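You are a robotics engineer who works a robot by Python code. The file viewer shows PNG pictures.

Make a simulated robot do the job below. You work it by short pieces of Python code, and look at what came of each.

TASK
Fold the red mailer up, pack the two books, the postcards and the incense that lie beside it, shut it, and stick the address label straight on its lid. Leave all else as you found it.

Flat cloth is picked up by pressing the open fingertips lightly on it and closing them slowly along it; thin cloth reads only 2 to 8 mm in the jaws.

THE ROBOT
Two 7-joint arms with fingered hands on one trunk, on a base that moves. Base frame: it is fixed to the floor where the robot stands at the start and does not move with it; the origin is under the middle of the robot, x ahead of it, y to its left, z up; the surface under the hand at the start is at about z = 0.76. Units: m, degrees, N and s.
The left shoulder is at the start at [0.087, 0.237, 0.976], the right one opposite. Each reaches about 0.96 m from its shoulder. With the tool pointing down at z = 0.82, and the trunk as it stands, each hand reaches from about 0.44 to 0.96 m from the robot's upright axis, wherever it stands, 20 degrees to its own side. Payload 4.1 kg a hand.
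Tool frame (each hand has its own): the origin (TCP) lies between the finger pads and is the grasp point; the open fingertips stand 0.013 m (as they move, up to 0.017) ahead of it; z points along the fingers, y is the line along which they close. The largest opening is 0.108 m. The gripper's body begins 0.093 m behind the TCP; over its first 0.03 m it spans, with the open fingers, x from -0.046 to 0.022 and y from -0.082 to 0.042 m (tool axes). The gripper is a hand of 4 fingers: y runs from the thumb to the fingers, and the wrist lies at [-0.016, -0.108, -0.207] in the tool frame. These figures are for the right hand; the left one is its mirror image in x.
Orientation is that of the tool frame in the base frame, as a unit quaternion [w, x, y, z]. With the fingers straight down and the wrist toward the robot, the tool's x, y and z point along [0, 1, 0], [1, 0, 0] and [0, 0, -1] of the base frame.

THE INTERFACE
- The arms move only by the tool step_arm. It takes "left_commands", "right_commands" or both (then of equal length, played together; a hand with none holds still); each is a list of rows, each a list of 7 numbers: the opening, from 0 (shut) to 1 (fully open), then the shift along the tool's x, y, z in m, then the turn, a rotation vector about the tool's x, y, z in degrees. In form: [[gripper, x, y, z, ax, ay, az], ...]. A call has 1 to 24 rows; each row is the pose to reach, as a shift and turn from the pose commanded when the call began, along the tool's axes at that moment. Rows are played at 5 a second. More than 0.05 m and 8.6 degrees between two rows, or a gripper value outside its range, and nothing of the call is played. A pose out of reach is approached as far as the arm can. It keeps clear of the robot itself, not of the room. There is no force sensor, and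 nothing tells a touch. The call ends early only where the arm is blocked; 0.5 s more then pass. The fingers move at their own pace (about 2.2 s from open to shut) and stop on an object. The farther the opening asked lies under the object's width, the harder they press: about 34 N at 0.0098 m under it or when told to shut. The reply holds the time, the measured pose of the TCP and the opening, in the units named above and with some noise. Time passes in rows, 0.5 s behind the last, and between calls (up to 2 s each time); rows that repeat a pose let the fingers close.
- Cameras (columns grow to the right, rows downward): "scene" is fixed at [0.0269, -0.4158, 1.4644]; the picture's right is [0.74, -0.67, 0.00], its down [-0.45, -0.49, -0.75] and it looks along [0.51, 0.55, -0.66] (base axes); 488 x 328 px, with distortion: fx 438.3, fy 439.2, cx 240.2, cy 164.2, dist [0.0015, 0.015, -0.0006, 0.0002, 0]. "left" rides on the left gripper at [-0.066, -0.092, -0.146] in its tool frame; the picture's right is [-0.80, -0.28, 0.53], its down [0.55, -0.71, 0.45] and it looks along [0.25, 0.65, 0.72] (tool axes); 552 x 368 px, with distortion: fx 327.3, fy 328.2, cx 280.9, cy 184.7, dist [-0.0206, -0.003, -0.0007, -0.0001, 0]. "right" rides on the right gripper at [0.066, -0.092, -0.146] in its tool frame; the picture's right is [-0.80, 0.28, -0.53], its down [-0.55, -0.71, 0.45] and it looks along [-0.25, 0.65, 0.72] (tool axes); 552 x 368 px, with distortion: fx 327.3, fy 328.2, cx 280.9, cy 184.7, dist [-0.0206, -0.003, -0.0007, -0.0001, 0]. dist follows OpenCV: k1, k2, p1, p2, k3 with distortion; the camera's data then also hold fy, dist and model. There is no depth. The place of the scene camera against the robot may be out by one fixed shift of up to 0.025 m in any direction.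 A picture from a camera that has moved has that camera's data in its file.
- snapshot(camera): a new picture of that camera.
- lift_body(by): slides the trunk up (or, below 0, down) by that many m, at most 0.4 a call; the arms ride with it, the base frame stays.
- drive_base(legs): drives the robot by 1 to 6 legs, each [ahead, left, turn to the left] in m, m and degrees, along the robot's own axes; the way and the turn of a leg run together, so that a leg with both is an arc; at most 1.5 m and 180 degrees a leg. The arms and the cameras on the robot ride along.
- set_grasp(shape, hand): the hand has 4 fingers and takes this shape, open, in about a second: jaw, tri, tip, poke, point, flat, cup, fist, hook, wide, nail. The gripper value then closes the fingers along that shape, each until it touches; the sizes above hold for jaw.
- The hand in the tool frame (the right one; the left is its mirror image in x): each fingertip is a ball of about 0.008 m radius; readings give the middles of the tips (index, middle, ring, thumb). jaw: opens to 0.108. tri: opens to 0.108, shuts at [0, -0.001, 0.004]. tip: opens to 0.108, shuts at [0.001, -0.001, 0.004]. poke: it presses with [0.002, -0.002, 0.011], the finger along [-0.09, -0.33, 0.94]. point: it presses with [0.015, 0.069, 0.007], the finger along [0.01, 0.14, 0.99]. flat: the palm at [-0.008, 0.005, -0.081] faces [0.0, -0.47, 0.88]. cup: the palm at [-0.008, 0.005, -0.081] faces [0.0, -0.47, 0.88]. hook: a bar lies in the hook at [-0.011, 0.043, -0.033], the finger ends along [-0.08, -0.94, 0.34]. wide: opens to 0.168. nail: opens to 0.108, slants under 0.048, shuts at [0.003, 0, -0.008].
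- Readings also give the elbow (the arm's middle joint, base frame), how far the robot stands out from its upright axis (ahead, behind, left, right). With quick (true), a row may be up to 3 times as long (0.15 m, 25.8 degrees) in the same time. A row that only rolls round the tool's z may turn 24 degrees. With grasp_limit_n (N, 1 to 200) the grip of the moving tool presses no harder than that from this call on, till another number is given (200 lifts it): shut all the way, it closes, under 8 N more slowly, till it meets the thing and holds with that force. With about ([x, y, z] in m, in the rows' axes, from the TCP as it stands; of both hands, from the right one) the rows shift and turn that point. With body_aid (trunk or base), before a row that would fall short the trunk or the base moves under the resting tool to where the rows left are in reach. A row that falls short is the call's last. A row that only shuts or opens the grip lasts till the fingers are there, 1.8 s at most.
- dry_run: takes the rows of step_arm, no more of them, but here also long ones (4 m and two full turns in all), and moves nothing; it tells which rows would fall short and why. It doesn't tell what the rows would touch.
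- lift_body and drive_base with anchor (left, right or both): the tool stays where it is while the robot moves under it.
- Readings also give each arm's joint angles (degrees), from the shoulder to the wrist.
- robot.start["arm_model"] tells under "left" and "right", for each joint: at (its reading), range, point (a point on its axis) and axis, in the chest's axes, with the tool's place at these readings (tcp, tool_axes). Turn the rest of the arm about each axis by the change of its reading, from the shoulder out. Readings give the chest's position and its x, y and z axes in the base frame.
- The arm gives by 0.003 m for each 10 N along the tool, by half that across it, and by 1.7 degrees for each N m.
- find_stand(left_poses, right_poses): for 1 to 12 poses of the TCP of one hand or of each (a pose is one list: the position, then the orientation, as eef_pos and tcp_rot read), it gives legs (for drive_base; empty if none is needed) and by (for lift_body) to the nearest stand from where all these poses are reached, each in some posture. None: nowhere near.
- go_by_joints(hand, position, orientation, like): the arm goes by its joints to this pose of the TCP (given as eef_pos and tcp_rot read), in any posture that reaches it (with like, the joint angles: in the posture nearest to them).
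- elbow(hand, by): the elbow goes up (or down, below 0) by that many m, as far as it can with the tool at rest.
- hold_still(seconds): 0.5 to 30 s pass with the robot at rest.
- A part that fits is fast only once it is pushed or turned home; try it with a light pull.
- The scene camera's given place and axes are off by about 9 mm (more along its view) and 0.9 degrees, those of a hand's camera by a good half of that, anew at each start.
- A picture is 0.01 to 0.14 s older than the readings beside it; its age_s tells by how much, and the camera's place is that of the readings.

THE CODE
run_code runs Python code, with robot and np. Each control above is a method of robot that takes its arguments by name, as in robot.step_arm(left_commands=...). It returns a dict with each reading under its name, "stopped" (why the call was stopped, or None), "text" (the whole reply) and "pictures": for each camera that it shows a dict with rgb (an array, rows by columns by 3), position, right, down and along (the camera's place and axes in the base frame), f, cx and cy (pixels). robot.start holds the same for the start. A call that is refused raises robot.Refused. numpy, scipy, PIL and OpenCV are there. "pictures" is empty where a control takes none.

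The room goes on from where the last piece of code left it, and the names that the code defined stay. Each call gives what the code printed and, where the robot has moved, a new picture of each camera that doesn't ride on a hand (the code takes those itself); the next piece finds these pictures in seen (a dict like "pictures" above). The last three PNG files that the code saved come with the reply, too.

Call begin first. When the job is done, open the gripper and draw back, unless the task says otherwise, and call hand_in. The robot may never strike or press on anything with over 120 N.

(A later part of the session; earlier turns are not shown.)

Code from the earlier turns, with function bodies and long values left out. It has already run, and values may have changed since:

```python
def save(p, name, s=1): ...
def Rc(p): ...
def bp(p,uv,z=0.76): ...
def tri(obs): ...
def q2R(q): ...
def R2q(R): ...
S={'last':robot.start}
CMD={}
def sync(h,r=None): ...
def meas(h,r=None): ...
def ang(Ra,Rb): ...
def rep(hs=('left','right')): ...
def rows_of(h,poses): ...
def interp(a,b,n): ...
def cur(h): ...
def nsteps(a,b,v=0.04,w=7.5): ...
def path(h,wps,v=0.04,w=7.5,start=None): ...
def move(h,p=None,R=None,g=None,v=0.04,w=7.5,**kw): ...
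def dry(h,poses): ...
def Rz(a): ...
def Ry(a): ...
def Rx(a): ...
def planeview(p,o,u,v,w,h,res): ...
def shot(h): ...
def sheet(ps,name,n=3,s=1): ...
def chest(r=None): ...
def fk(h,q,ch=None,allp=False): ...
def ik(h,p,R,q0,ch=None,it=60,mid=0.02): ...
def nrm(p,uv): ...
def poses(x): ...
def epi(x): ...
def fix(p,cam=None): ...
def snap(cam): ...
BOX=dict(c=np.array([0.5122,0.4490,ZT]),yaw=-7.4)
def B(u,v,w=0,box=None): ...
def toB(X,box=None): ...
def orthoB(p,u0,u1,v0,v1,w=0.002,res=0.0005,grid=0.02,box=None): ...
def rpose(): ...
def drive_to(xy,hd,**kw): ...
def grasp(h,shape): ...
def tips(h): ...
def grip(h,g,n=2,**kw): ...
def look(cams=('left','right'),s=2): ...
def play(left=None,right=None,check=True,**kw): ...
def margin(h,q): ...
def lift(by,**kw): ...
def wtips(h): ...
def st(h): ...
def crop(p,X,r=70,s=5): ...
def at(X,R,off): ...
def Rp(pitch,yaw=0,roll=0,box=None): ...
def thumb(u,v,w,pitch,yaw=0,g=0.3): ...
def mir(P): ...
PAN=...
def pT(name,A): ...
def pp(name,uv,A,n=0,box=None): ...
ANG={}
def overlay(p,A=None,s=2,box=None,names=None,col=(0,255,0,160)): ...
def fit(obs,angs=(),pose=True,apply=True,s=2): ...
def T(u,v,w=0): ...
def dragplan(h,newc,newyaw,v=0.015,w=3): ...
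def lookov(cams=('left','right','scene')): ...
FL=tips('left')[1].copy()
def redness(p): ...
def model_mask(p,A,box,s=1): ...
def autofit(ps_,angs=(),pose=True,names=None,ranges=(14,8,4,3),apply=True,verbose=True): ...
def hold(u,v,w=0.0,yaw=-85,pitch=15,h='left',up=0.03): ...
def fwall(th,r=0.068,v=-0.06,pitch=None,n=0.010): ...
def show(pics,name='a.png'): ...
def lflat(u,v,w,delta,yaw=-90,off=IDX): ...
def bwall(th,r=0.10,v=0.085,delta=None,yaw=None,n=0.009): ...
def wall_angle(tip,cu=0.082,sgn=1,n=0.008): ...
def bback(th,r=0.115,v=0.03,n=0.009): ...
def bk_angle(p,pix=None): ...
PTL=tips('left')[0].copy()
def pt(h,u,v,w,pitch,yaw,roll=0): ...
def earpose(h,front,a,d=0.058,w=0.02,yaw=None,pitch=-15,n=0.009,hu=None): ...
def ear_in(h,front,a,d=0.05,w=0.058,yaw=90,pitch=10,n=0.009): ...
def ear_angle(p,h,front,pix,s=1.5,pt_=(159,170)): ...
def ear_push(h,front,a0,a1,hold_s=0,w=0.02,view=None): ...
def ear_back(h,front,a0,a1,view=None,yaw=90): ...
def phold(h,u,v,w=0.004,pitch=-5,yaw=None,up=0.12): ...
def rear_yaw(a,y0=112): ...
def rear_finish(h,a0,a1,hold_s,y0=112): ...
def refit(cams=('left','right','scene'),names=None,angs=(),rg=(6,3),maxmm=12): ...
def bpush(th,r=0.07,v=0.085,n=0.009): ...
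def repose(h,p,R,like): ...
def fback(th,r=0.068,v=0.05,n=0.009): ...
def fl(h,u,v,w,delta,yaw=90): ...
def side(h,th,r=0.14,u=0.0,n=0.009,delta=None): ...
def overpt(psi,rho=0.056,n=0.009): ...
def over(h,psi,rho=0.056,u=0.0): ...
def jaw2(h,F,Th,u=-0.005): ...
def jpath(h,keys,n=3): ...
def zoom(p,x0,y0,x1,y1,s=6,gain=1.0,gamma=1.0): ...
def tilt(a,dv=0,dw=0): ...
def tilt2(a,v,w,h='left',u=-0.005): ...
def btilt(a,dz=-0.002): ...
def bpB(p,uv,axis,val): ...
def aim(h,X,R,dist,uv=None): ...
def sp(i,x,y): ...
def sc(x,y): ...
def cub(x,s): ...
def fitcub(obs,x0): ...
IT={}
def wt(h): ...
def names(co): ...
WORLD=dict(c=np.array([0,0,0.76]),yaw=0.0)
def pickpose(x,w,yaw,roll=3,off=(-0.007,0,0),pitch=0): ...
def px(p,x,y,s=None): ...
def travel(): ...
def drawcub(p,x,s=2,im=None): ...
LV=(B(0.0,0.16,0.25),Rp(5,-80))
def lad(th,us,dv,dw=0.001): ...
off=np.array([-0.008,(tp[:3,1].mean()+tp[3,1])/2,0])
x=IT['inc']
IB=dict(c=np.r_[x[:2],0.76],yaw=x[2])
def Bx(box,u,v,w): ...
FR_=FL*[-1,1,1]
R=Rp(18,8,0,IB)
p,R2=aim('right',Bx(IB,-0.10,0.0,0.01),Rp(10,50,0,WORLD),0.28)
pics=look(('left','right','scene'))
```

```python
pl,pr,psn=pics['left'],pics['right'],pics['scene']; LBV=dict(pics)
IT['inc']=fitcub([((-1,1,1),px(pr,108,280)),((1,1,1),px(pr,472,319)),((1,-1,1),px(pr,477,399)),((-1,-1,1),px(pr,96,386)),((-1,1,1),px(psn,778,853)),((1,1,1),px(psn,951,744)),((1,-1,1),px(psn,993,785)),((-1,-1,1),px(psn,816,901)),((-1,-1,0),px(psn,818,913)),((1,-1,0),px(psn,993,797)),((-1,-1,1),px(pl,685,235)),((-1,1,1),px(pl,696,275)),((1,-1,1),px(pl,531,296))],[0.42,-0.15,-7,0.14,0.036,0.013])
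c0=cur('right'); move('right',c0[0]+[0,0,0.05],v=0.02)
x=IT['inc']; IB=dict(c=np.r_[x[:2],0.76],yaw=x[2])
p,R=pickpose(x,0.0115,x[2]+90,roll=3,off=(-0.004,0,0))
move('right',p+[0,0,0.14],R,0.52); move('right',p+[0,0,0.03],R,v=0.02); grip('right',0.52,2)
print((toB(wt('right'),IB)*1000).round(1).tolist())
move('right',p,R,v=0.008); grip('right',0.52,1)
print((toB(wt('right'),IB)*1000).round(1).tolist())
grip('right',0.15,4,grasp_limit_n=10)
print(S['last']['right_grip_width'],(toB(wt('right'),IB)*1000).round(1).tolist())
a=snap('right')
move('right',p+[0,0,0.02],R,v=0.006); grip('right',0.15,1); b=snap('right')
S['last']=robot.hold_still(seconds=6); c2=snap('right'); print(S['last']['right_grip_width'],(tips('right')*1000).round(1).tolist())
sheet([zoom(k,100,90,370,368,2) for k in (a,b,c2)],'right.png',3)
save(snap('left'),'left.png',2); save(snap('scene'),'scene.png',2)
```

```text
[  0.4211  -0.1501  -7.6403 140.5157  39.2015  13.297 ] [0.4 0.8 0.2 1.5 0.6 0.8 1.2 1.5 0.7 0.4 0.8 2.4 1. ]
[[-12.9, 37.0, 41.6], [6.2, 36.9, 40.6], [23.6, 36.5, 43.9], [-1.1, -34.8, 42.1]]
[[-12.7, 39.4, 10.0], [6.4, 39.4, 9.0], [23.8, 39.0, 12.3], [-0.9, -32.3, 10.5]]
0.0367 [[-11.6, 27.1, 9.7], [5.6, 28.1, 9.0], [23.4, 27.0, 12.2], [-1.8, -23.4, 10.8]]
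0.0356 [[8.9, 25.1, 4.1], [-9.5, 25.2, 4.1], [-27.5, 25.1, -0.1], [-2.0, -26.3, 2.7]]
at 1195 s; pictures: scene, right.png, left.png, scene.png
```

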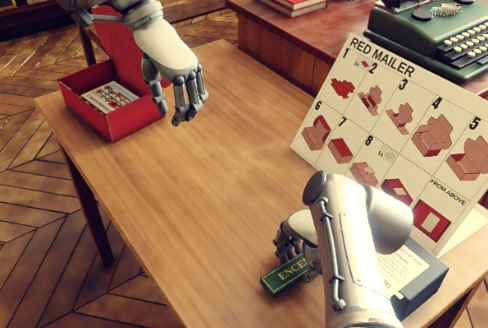

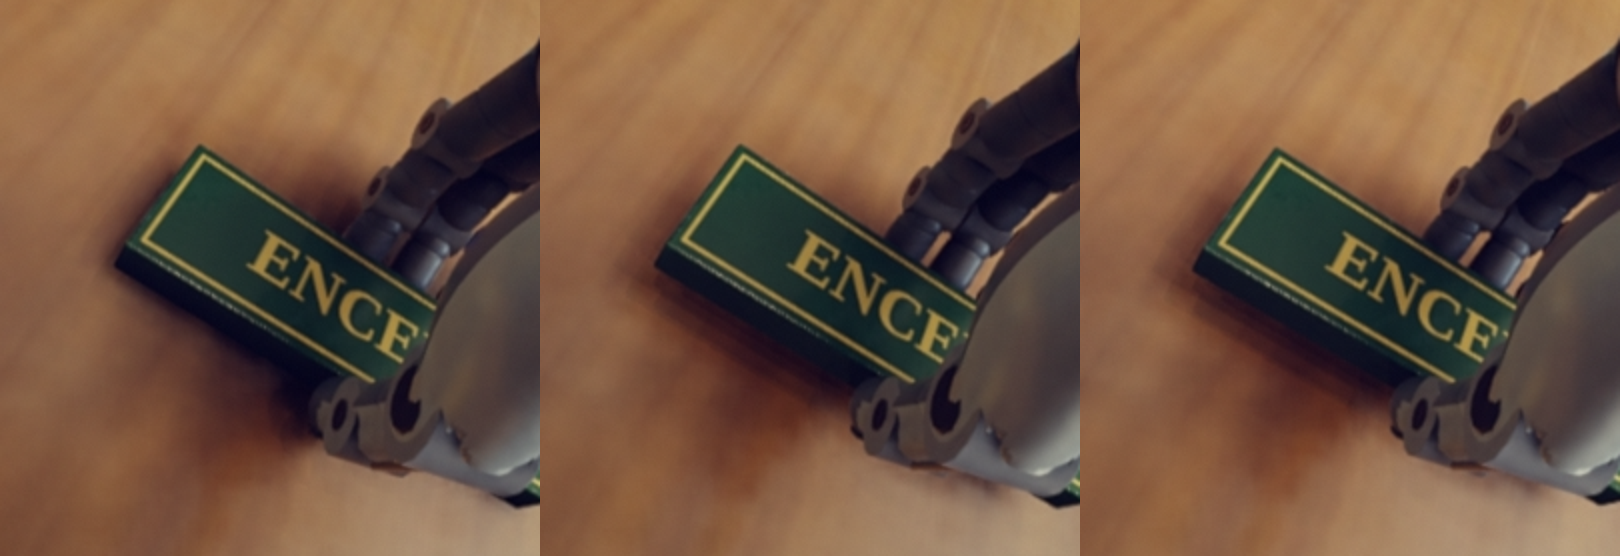

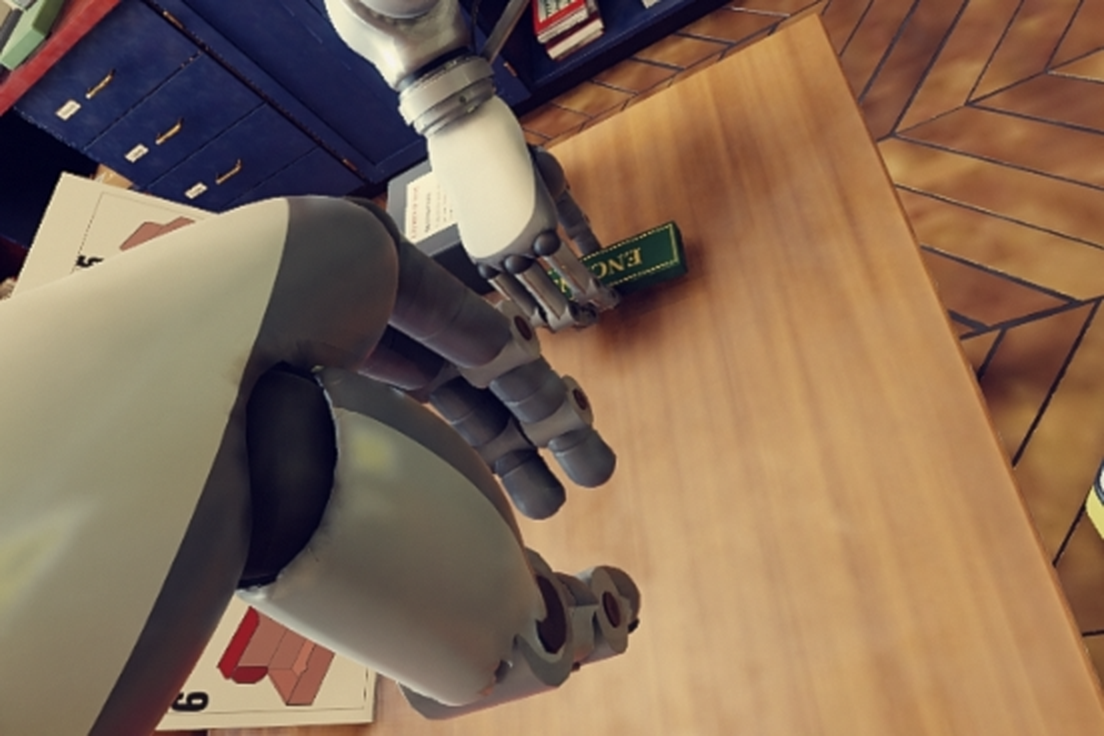

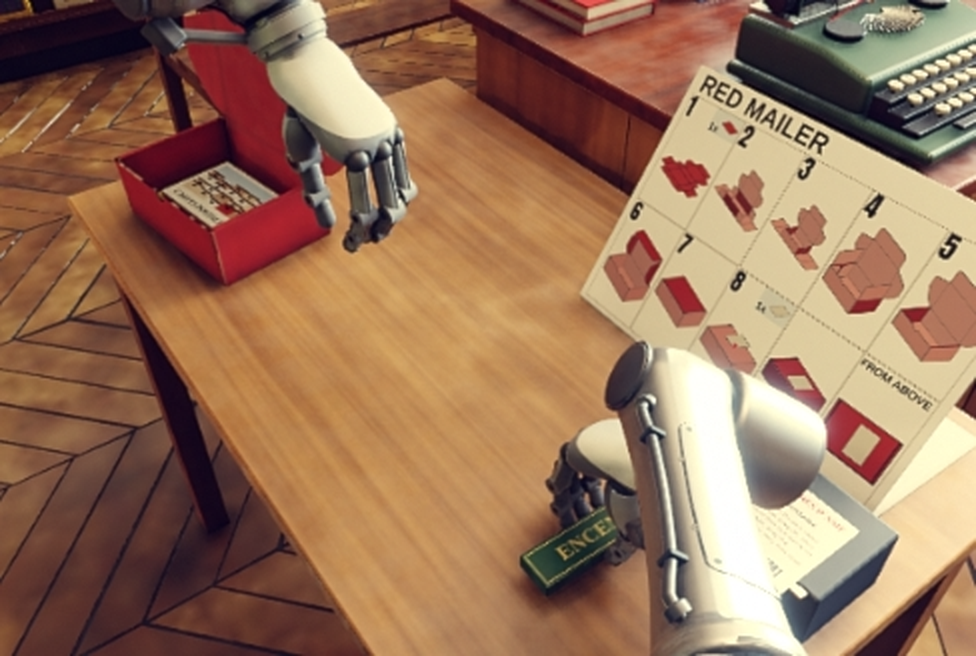

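```python
c0=cur('right')
move('right',c0[0]+[-0.02,0.02,0.08],v=0.025)
move('right',np.array([0.38,-0.14,0.89]),Rp(0,0,3,WORLD),v=0.03,w=7)
drive_to((-0.19,0.70),0)
print(S['last']['right_grip_width'],(tips('right')*1000).round(1).tolist())
assert S['last']['right_grip_width']>0.03
R=Rp(0,0,3); off=np.array([-0.004,0,0])
move('right',at(B(0.012,0,0.125),R,off),R,v=0.025)
move('right',at(B(0.012,0,0.06),R,off),R,v=0.015)
p=at(B(0.012,0,0.0525),R,off); move('right',p,R,v=0.005)
move('left',*LV)
print(S['last']['right_grip_width'],(wtips('right')*1000).round(1).tolist())
pics=look(('left','right'))
```

```text
base [-0.1899  0.6912 -0.4   ] None
0.0356 [[8.9, 25.1, 4.1], [-9.5, 25.2, 4.1], [-28.3, 24.9, 0.7], [-2.0, -26.3, 2.7]]
0.0362 [[38.3, 14.2, 54.1], [37.6, -4.5, 53.0], [37.0, -21.5, 55.8], [-14.9, 3.2, 53.6]]
at 1210 s; pictures: scene, left.png, right.png
```

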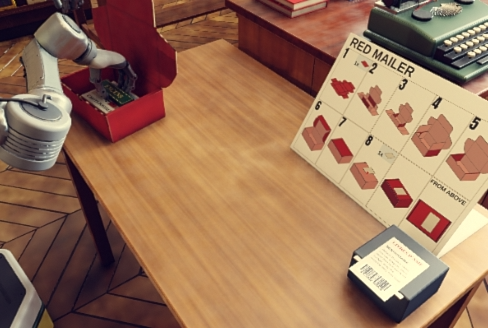

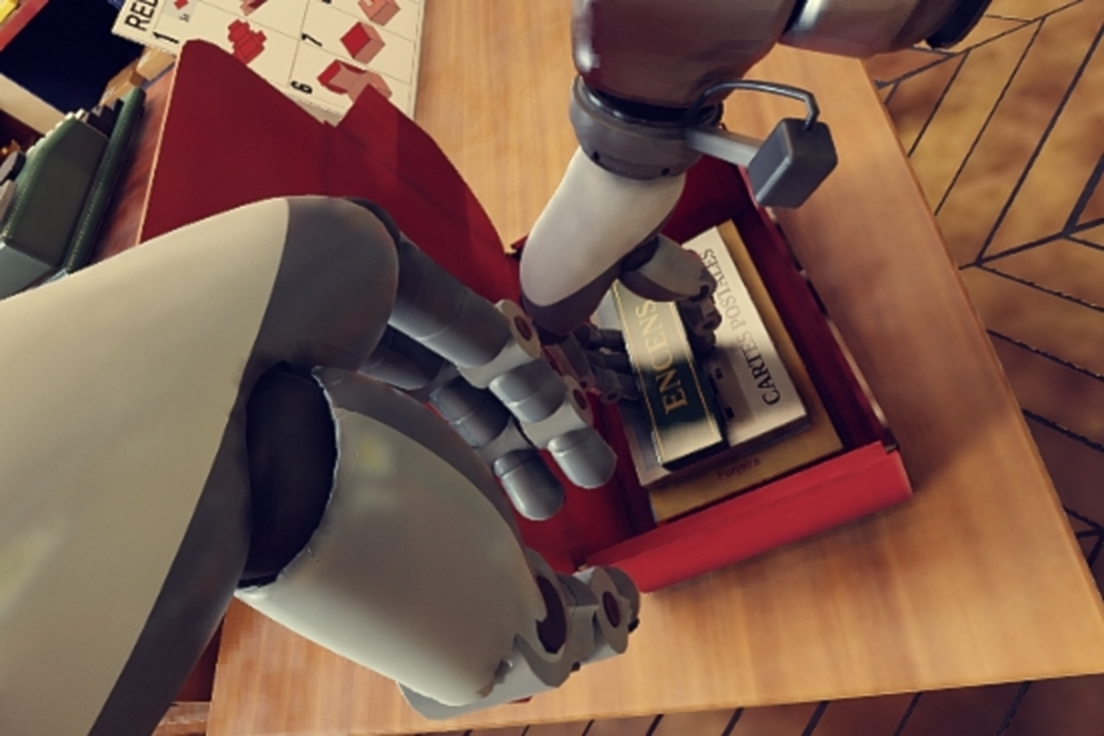

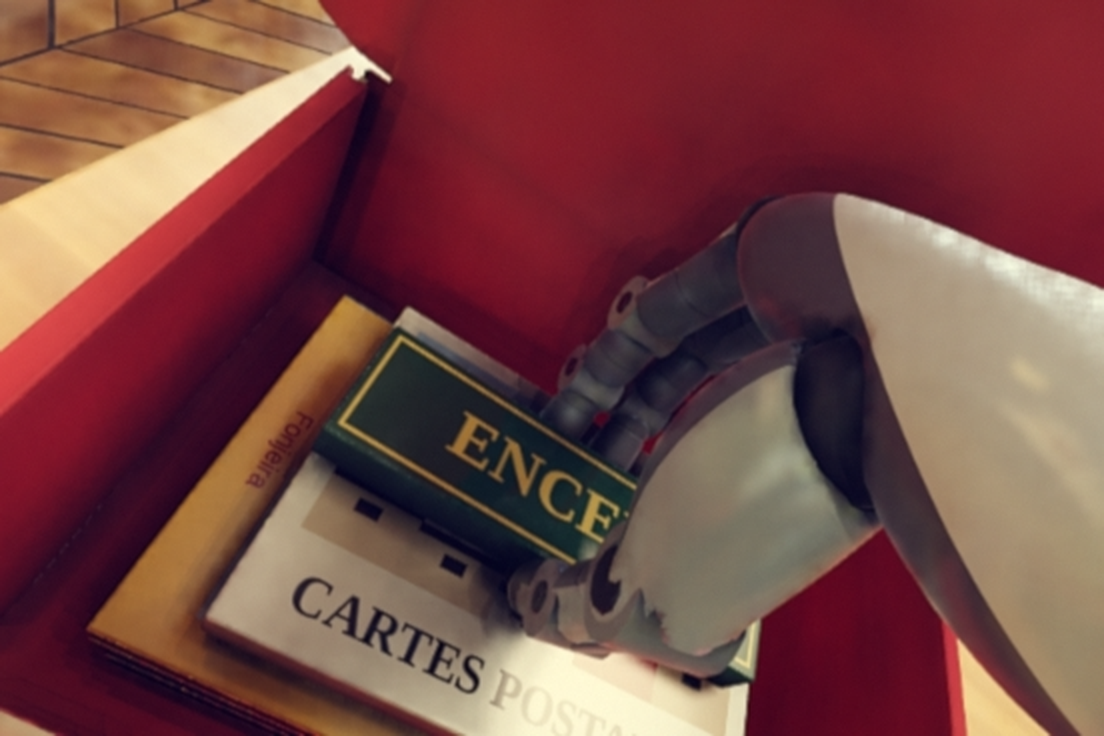

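```python
grip('right',0.48,3)
move('right',p+[0,0,0.02],v=0.006); move('right',p+[0,0,0.10],v=0.02)
move('right',B(-0.09,-0.04,0.22),Rp(-10,0))
pics=lookov(('left','right','scene'))
for k in ['Bk','lid','WL','WR','T','F']: print(k,PAN[k])
```

```text
Bk ('base', (82, 0), (0, -1), [(82, -118), (166, -118), (166, 118), (82, 118)])
lid ('Bk', (166, 0), (0, -1), [(166, -110), (324, -110), (324, 110), (166, 110)])
WL ('lid', (0, 110), (1, 0), [(167, 110), (172, 128), (183, 145), (205, 164), (234, 183), (292, 183), (317, 110)])
WR ('lid', (0, -110), (-1, 0), [(167, -110), (172, -128), (183, -145), (205, -164), (234, -183), (292, -183), (317, -110)])
T ('lid', (324, 0), (0, -1), [(324, -105), (382, -105), (396, -99), (402, -85), (402, 85), (396, 99), (382, 105), (324, 105)])
F ('base', (-82, 0), (0, 1), [(-82, -118), (-165, -118), (-165, -11), (-158, -8), (-155, 0), (-158, 8), (-165, 11), (-165, 118), (-82, 118)])
at 1216 s; pictures: scene, left.png, right.png, scene.png
```

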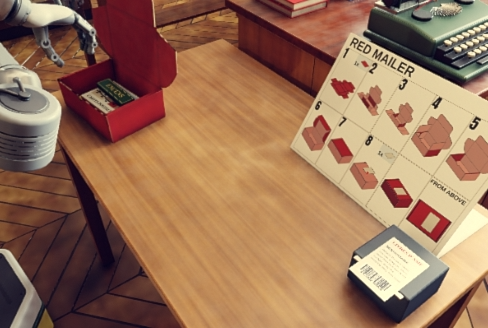

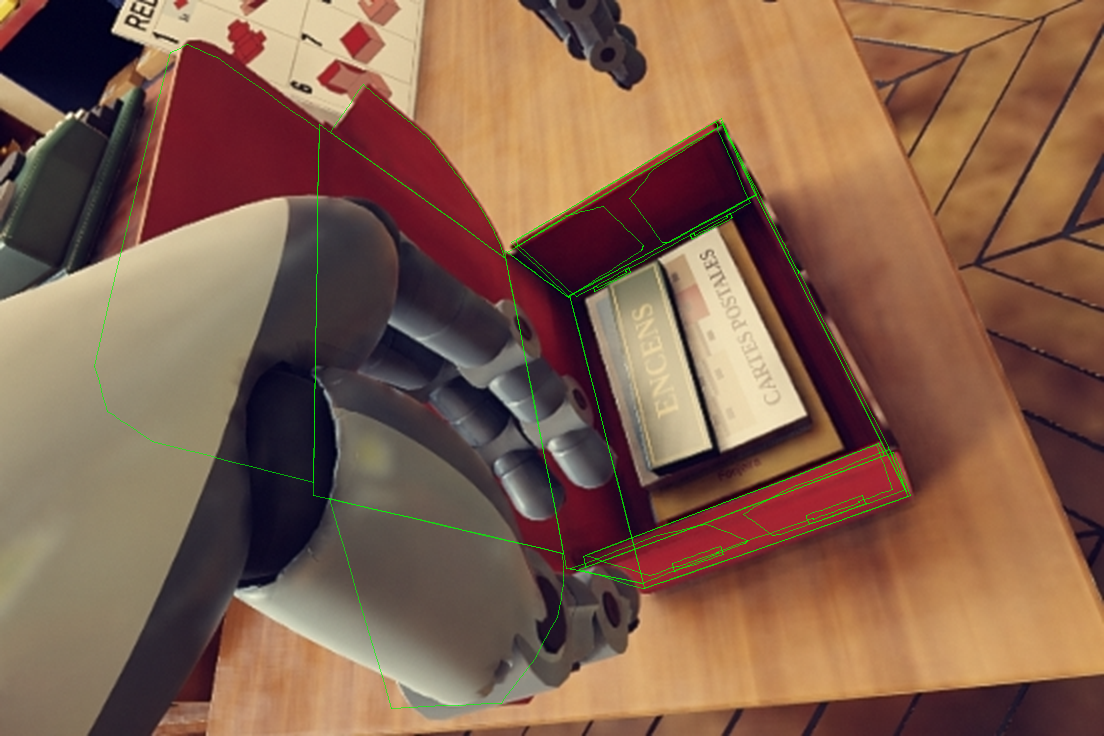

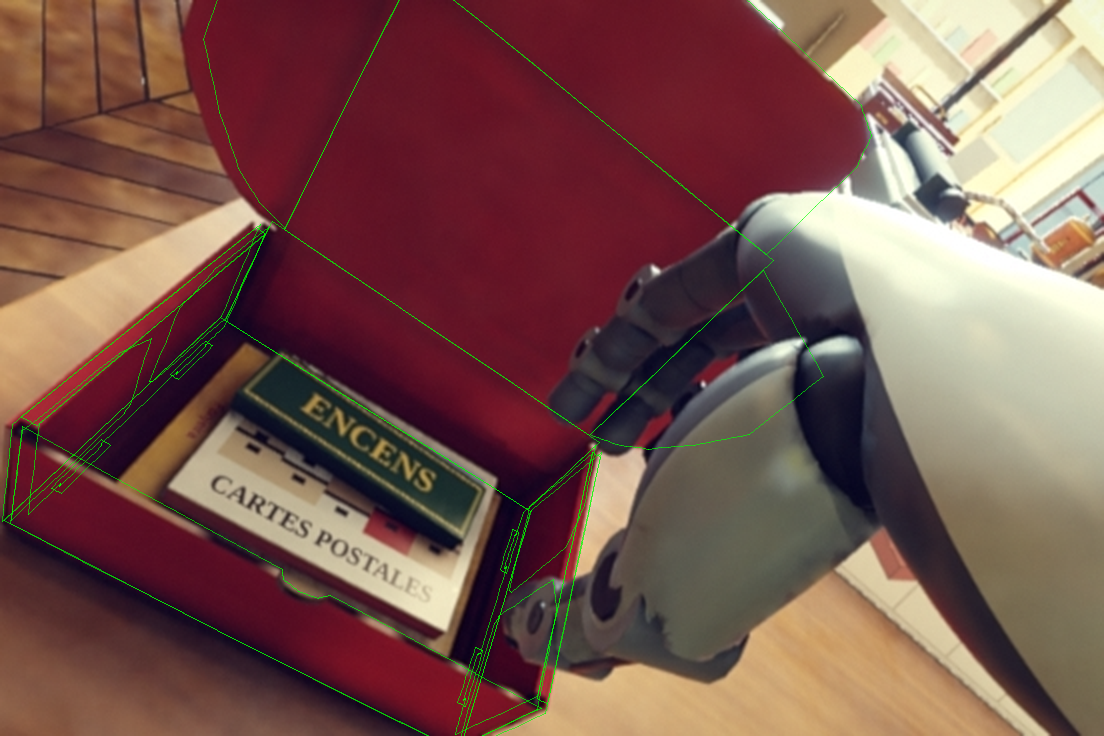

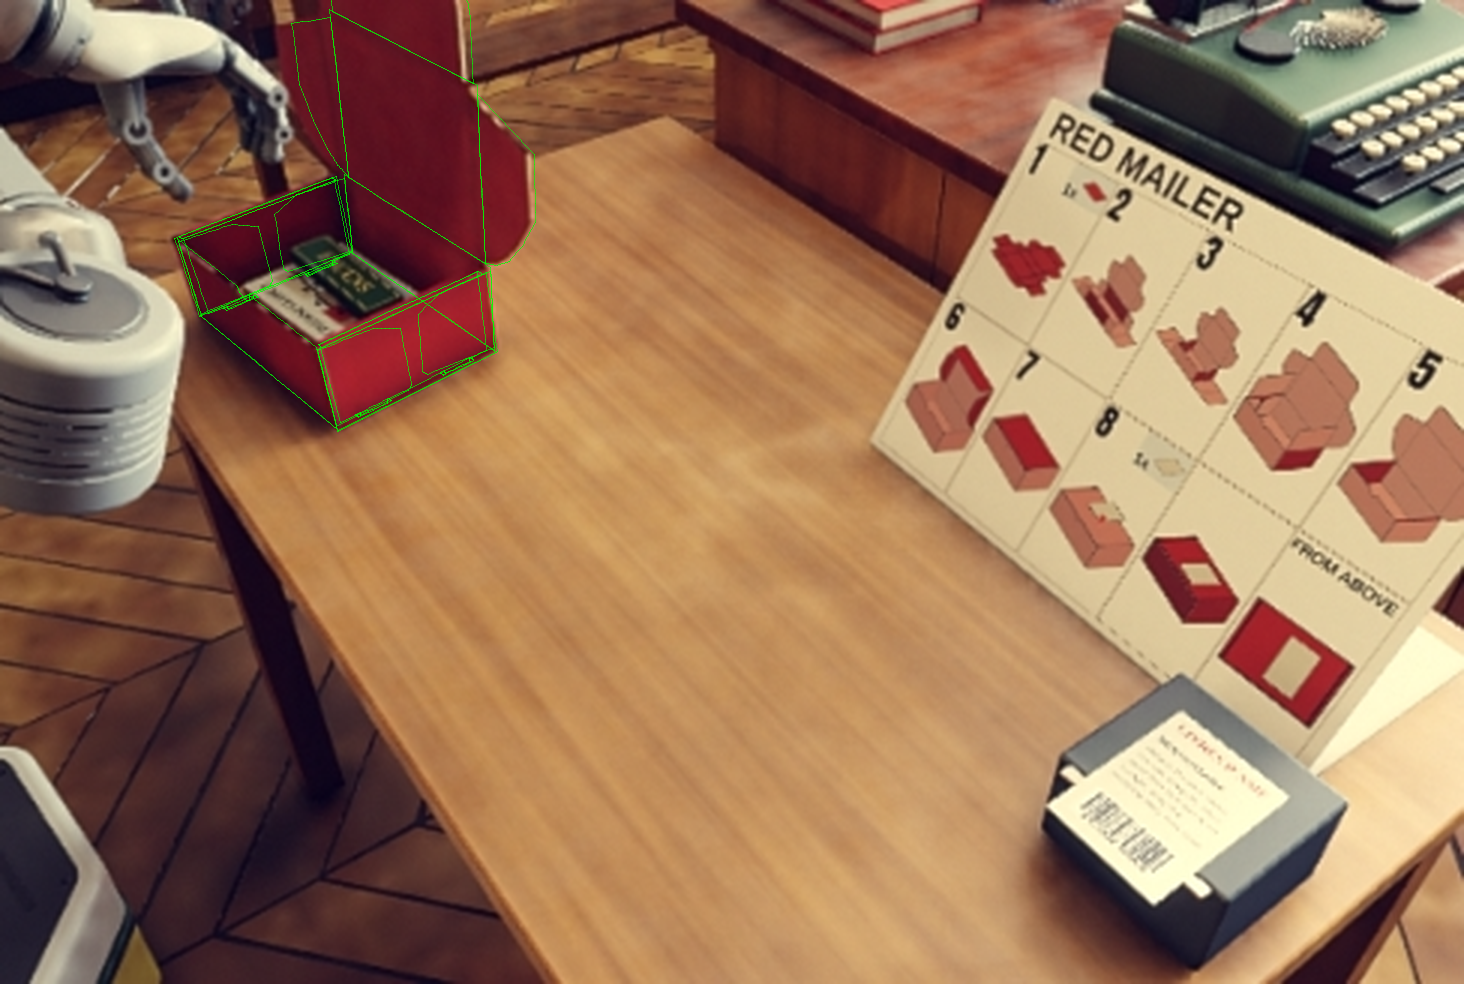

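```python
print(PTL)
cl=cur('left'); cr=cur('right')
play(left=path('left',[(B(-0.06,0.33,0.26),Rp(0,-60))]),right=path('right',[(B(-0.07,-0.05,0.24),Rp(-10,20))]))
drive_to(B(-0.62,0,0)[:2],BOX['yaw'])
grasp('left','point'); grasp('right','point')
print((toB(meas('left')[0])*1000).round(),(toB(meas('right')[0])*1000).round())
def ptX(h,X,pitch,yaw,roll=0):
    R=Rp(pitch,yaw,roll); off=PTL if h=='left' else PTL*[-1,1,1]; return (at(np.ravel(X),R,off),R,1.0)
def wing(h,al,r=58,s=92,n=-9,yaw=80,pitch=0):
    k='WL' if h=='left' else 'WR'; sg=1 if h=='left' else -1; A=dict(ANG); A[k]=al
    return ptX(h,pp(k,(166+s,sg*(110+r)),A,n=n),pitch,-sg*yaw)
def brace(h,v,s=100,n=11,pitch=-45,yaw=20):
    sg=1 if h=='left' else -1
    return ptX(h,pp('lid',(166+s,v),ANG,n=n),pitch,-sg*yaw)
for al in (0,45,90,112): print(al,(toB(wing('right',al)[0]+wing('right',al)[1]@(PTL*[-1,1,1]))*1000).round(1))
for h,P in [('left',brace('left',20)),('right',wing('right',0)),('right',wing('right',112)),('left',brace('left',0,s=60,pitch=-52))]:
    q,e1,e2,_=ik(h,P[0],P[1],S['last'][h+'_joint angles']); print(h,q.round(),round(e1,4),round(e2,1))
```

```text
[-0.015   0.0666  0.    ]
base [-0.1579  0.5418  1.3   ] None
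[-37. 191. 258.] [ -37. -189.  239.]
0 [ 108.  -168.   175.8]
45 [  64.6 -157.4  180. ]
90 [  41.4 -119.   182.3]
112 [ 42.2 -96.6 182.2]
left [ 27.  33. -54. 108. -34. -44.  76.] 0.0 0.0
right [ 63.  54. -52.  81. 105. -69. -47.] 0.0 0.0
right [ 63.  58. -57. 102. 100. -60. -30.] 0.0 0.0
left [ 15.  19. -42.  95. -59. -25.  83.] 0.0 0.0
at 1222 s; pictures: scene
```

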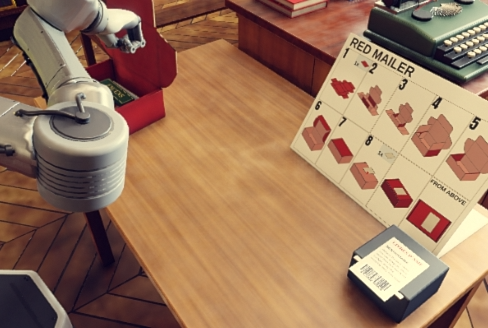

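```python
P=wing('right',0,n=-28)
play(right=path('right',[(at(B(0.03,-0.25,0.26),P[1],PTL*[-1,1,1]),P[1],1.0),(at(B(0.13,-0.25,0.22),P[1],PTL*[-1,1,1]),P[1],1.0),wing('right',0,r=100,n=-28),P],v=0.03),
     left=path('left',[ptX('left',B(0.02,0.04,0.24),-30,-30),brace('left',20,n=45),brace('left',20,n=25)],v=0.03),grasp_limit_n=200)
S['last']=robot.hold_still(seconds=0.5)
print((wtips('left')*1000).round(1).tolist(),(wtips('right')*1000).round(1).tolist())
pics=lookov(('left','right','scene'))
```

```text
[[75.1, 23.5, 187.8], [-6.8, 81.1, 177.5], [-8.1, 99.5, 179.8], [34.7, 42.7, 184.7]] [[126.0, -164.6, 174.1], [137.9, -243.8, 233.3], [155.2, -248.3, 242.2], [124.2, -198.0, 204.0]]
at 1226 s; pictures: scene, left.png, right.png, scene.png
```

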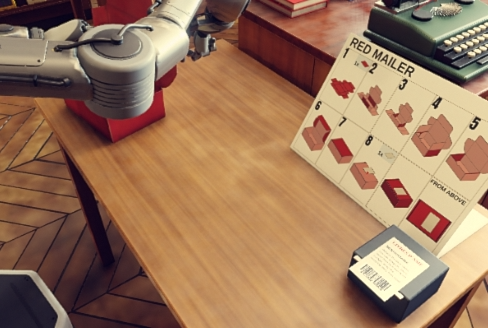

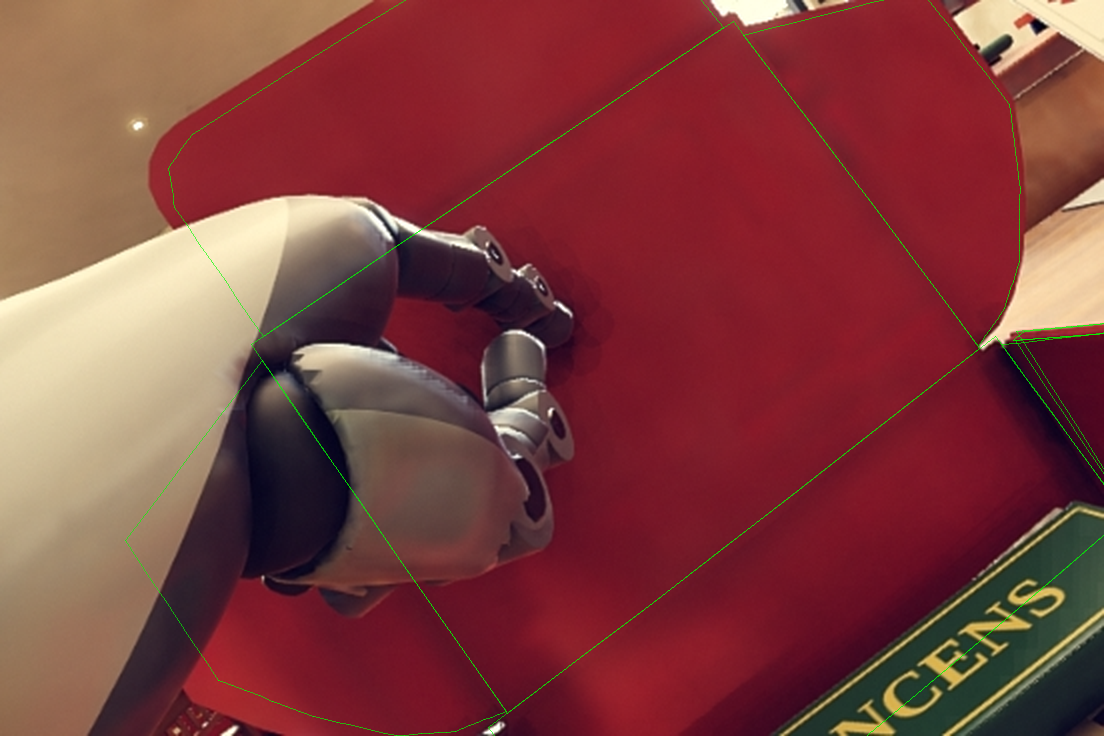

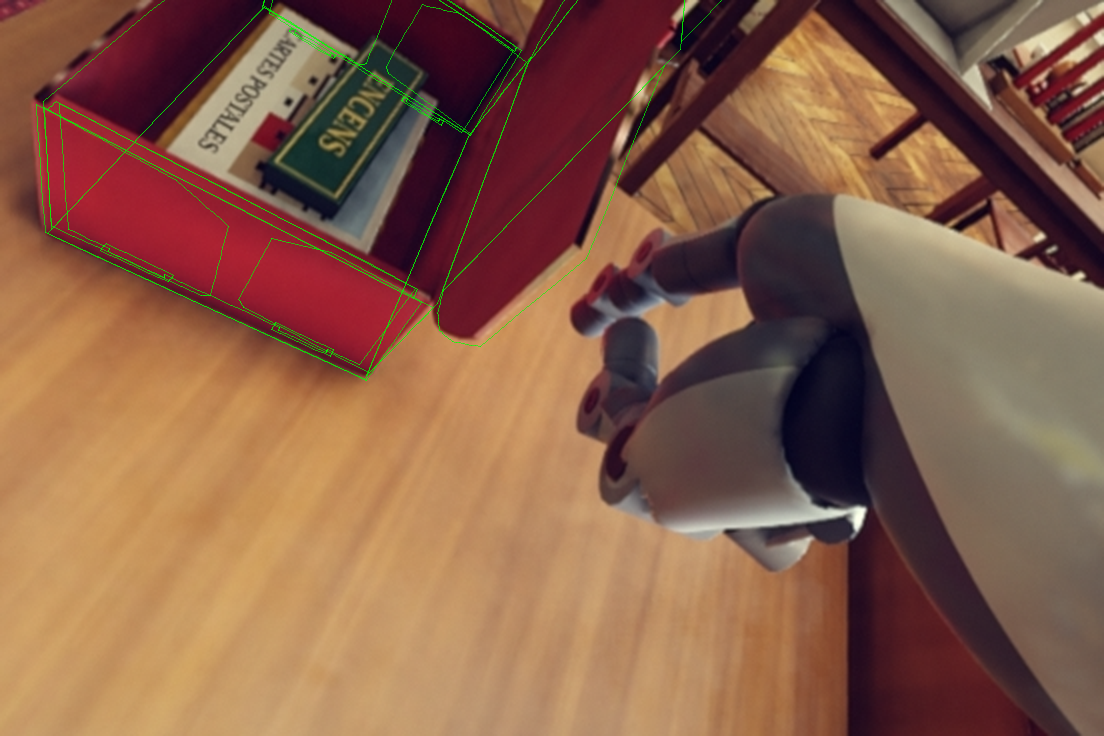

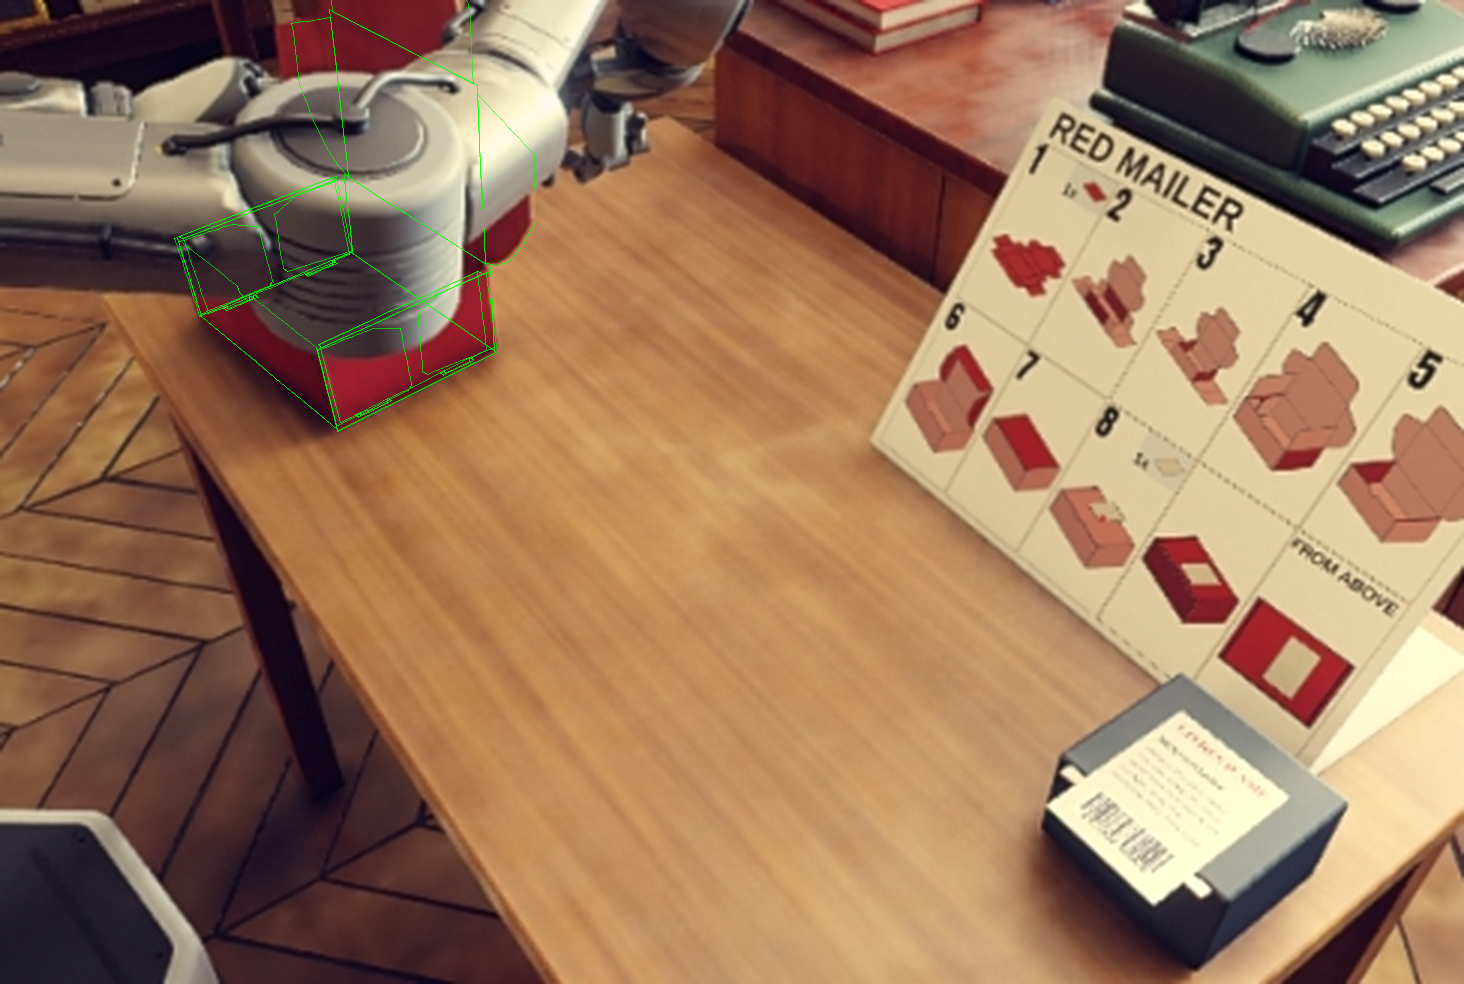

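```python
play(left=path('left',[brace('left',20,n=12)],v=0.008))
play(right=path('right',[wing('right',al) for al in list(range(0,111,10))+[112]],v=0.015))
S['last']=robot.hold_still(seconds=5.5)
A=dict(ANG); A['WR']=112
a=overlay(snap('left'),A,1.5); b=overlay(snap('right'),A,1.5)
play(right=path('right',[wing('right',al) for al in (100,85,70,55)],v=0.015))
S['last']=robot.hold_still(seconds=1.5)
ANG['WR']=85
pics={c:snap(c) for c in ('left','right')}
sheet([a,b]+[overlay(p,ANG,1.5) for p in pics.values()],'a.png',2)
```

```text
at 1239 s; pictures: scene, a.png
```

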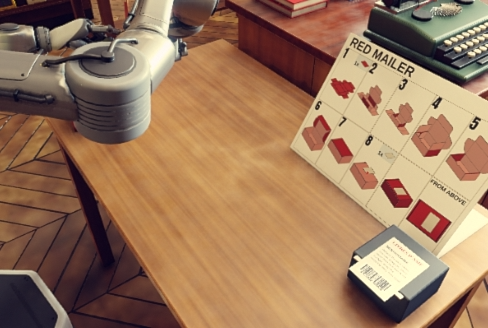

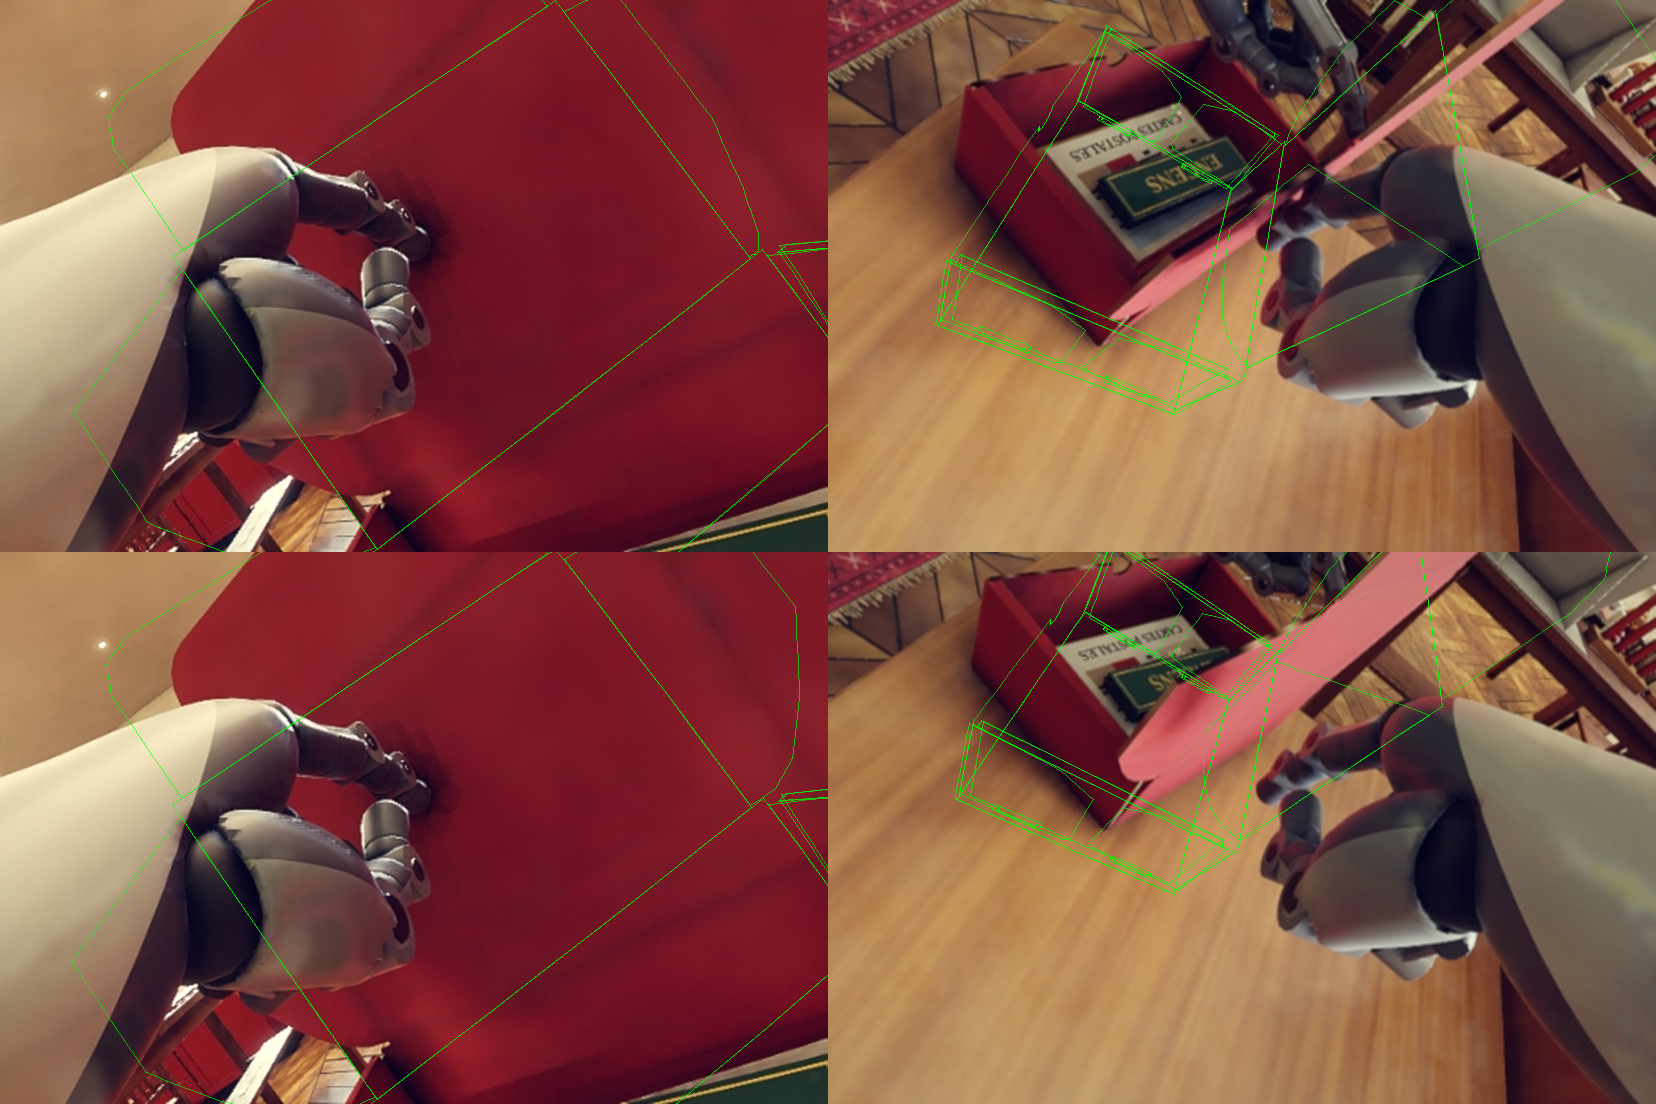

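```python
c0=cur('right')
p,R=aim('right',B(-0.04,0.0,0.08),Rp(0,60),0.42); print(toB(p))
move('right',c0[0]+[0.02,-0.06,0.0]); move('right',p+[0,-0.08,0],R)
ANG['WR']=0
pics=look(('left','right','scene'))
```

```text
[-0.0289 -0.1451  0.2875]
at 1243 s; pictures: scene, left.png, right.png, scene.png
```

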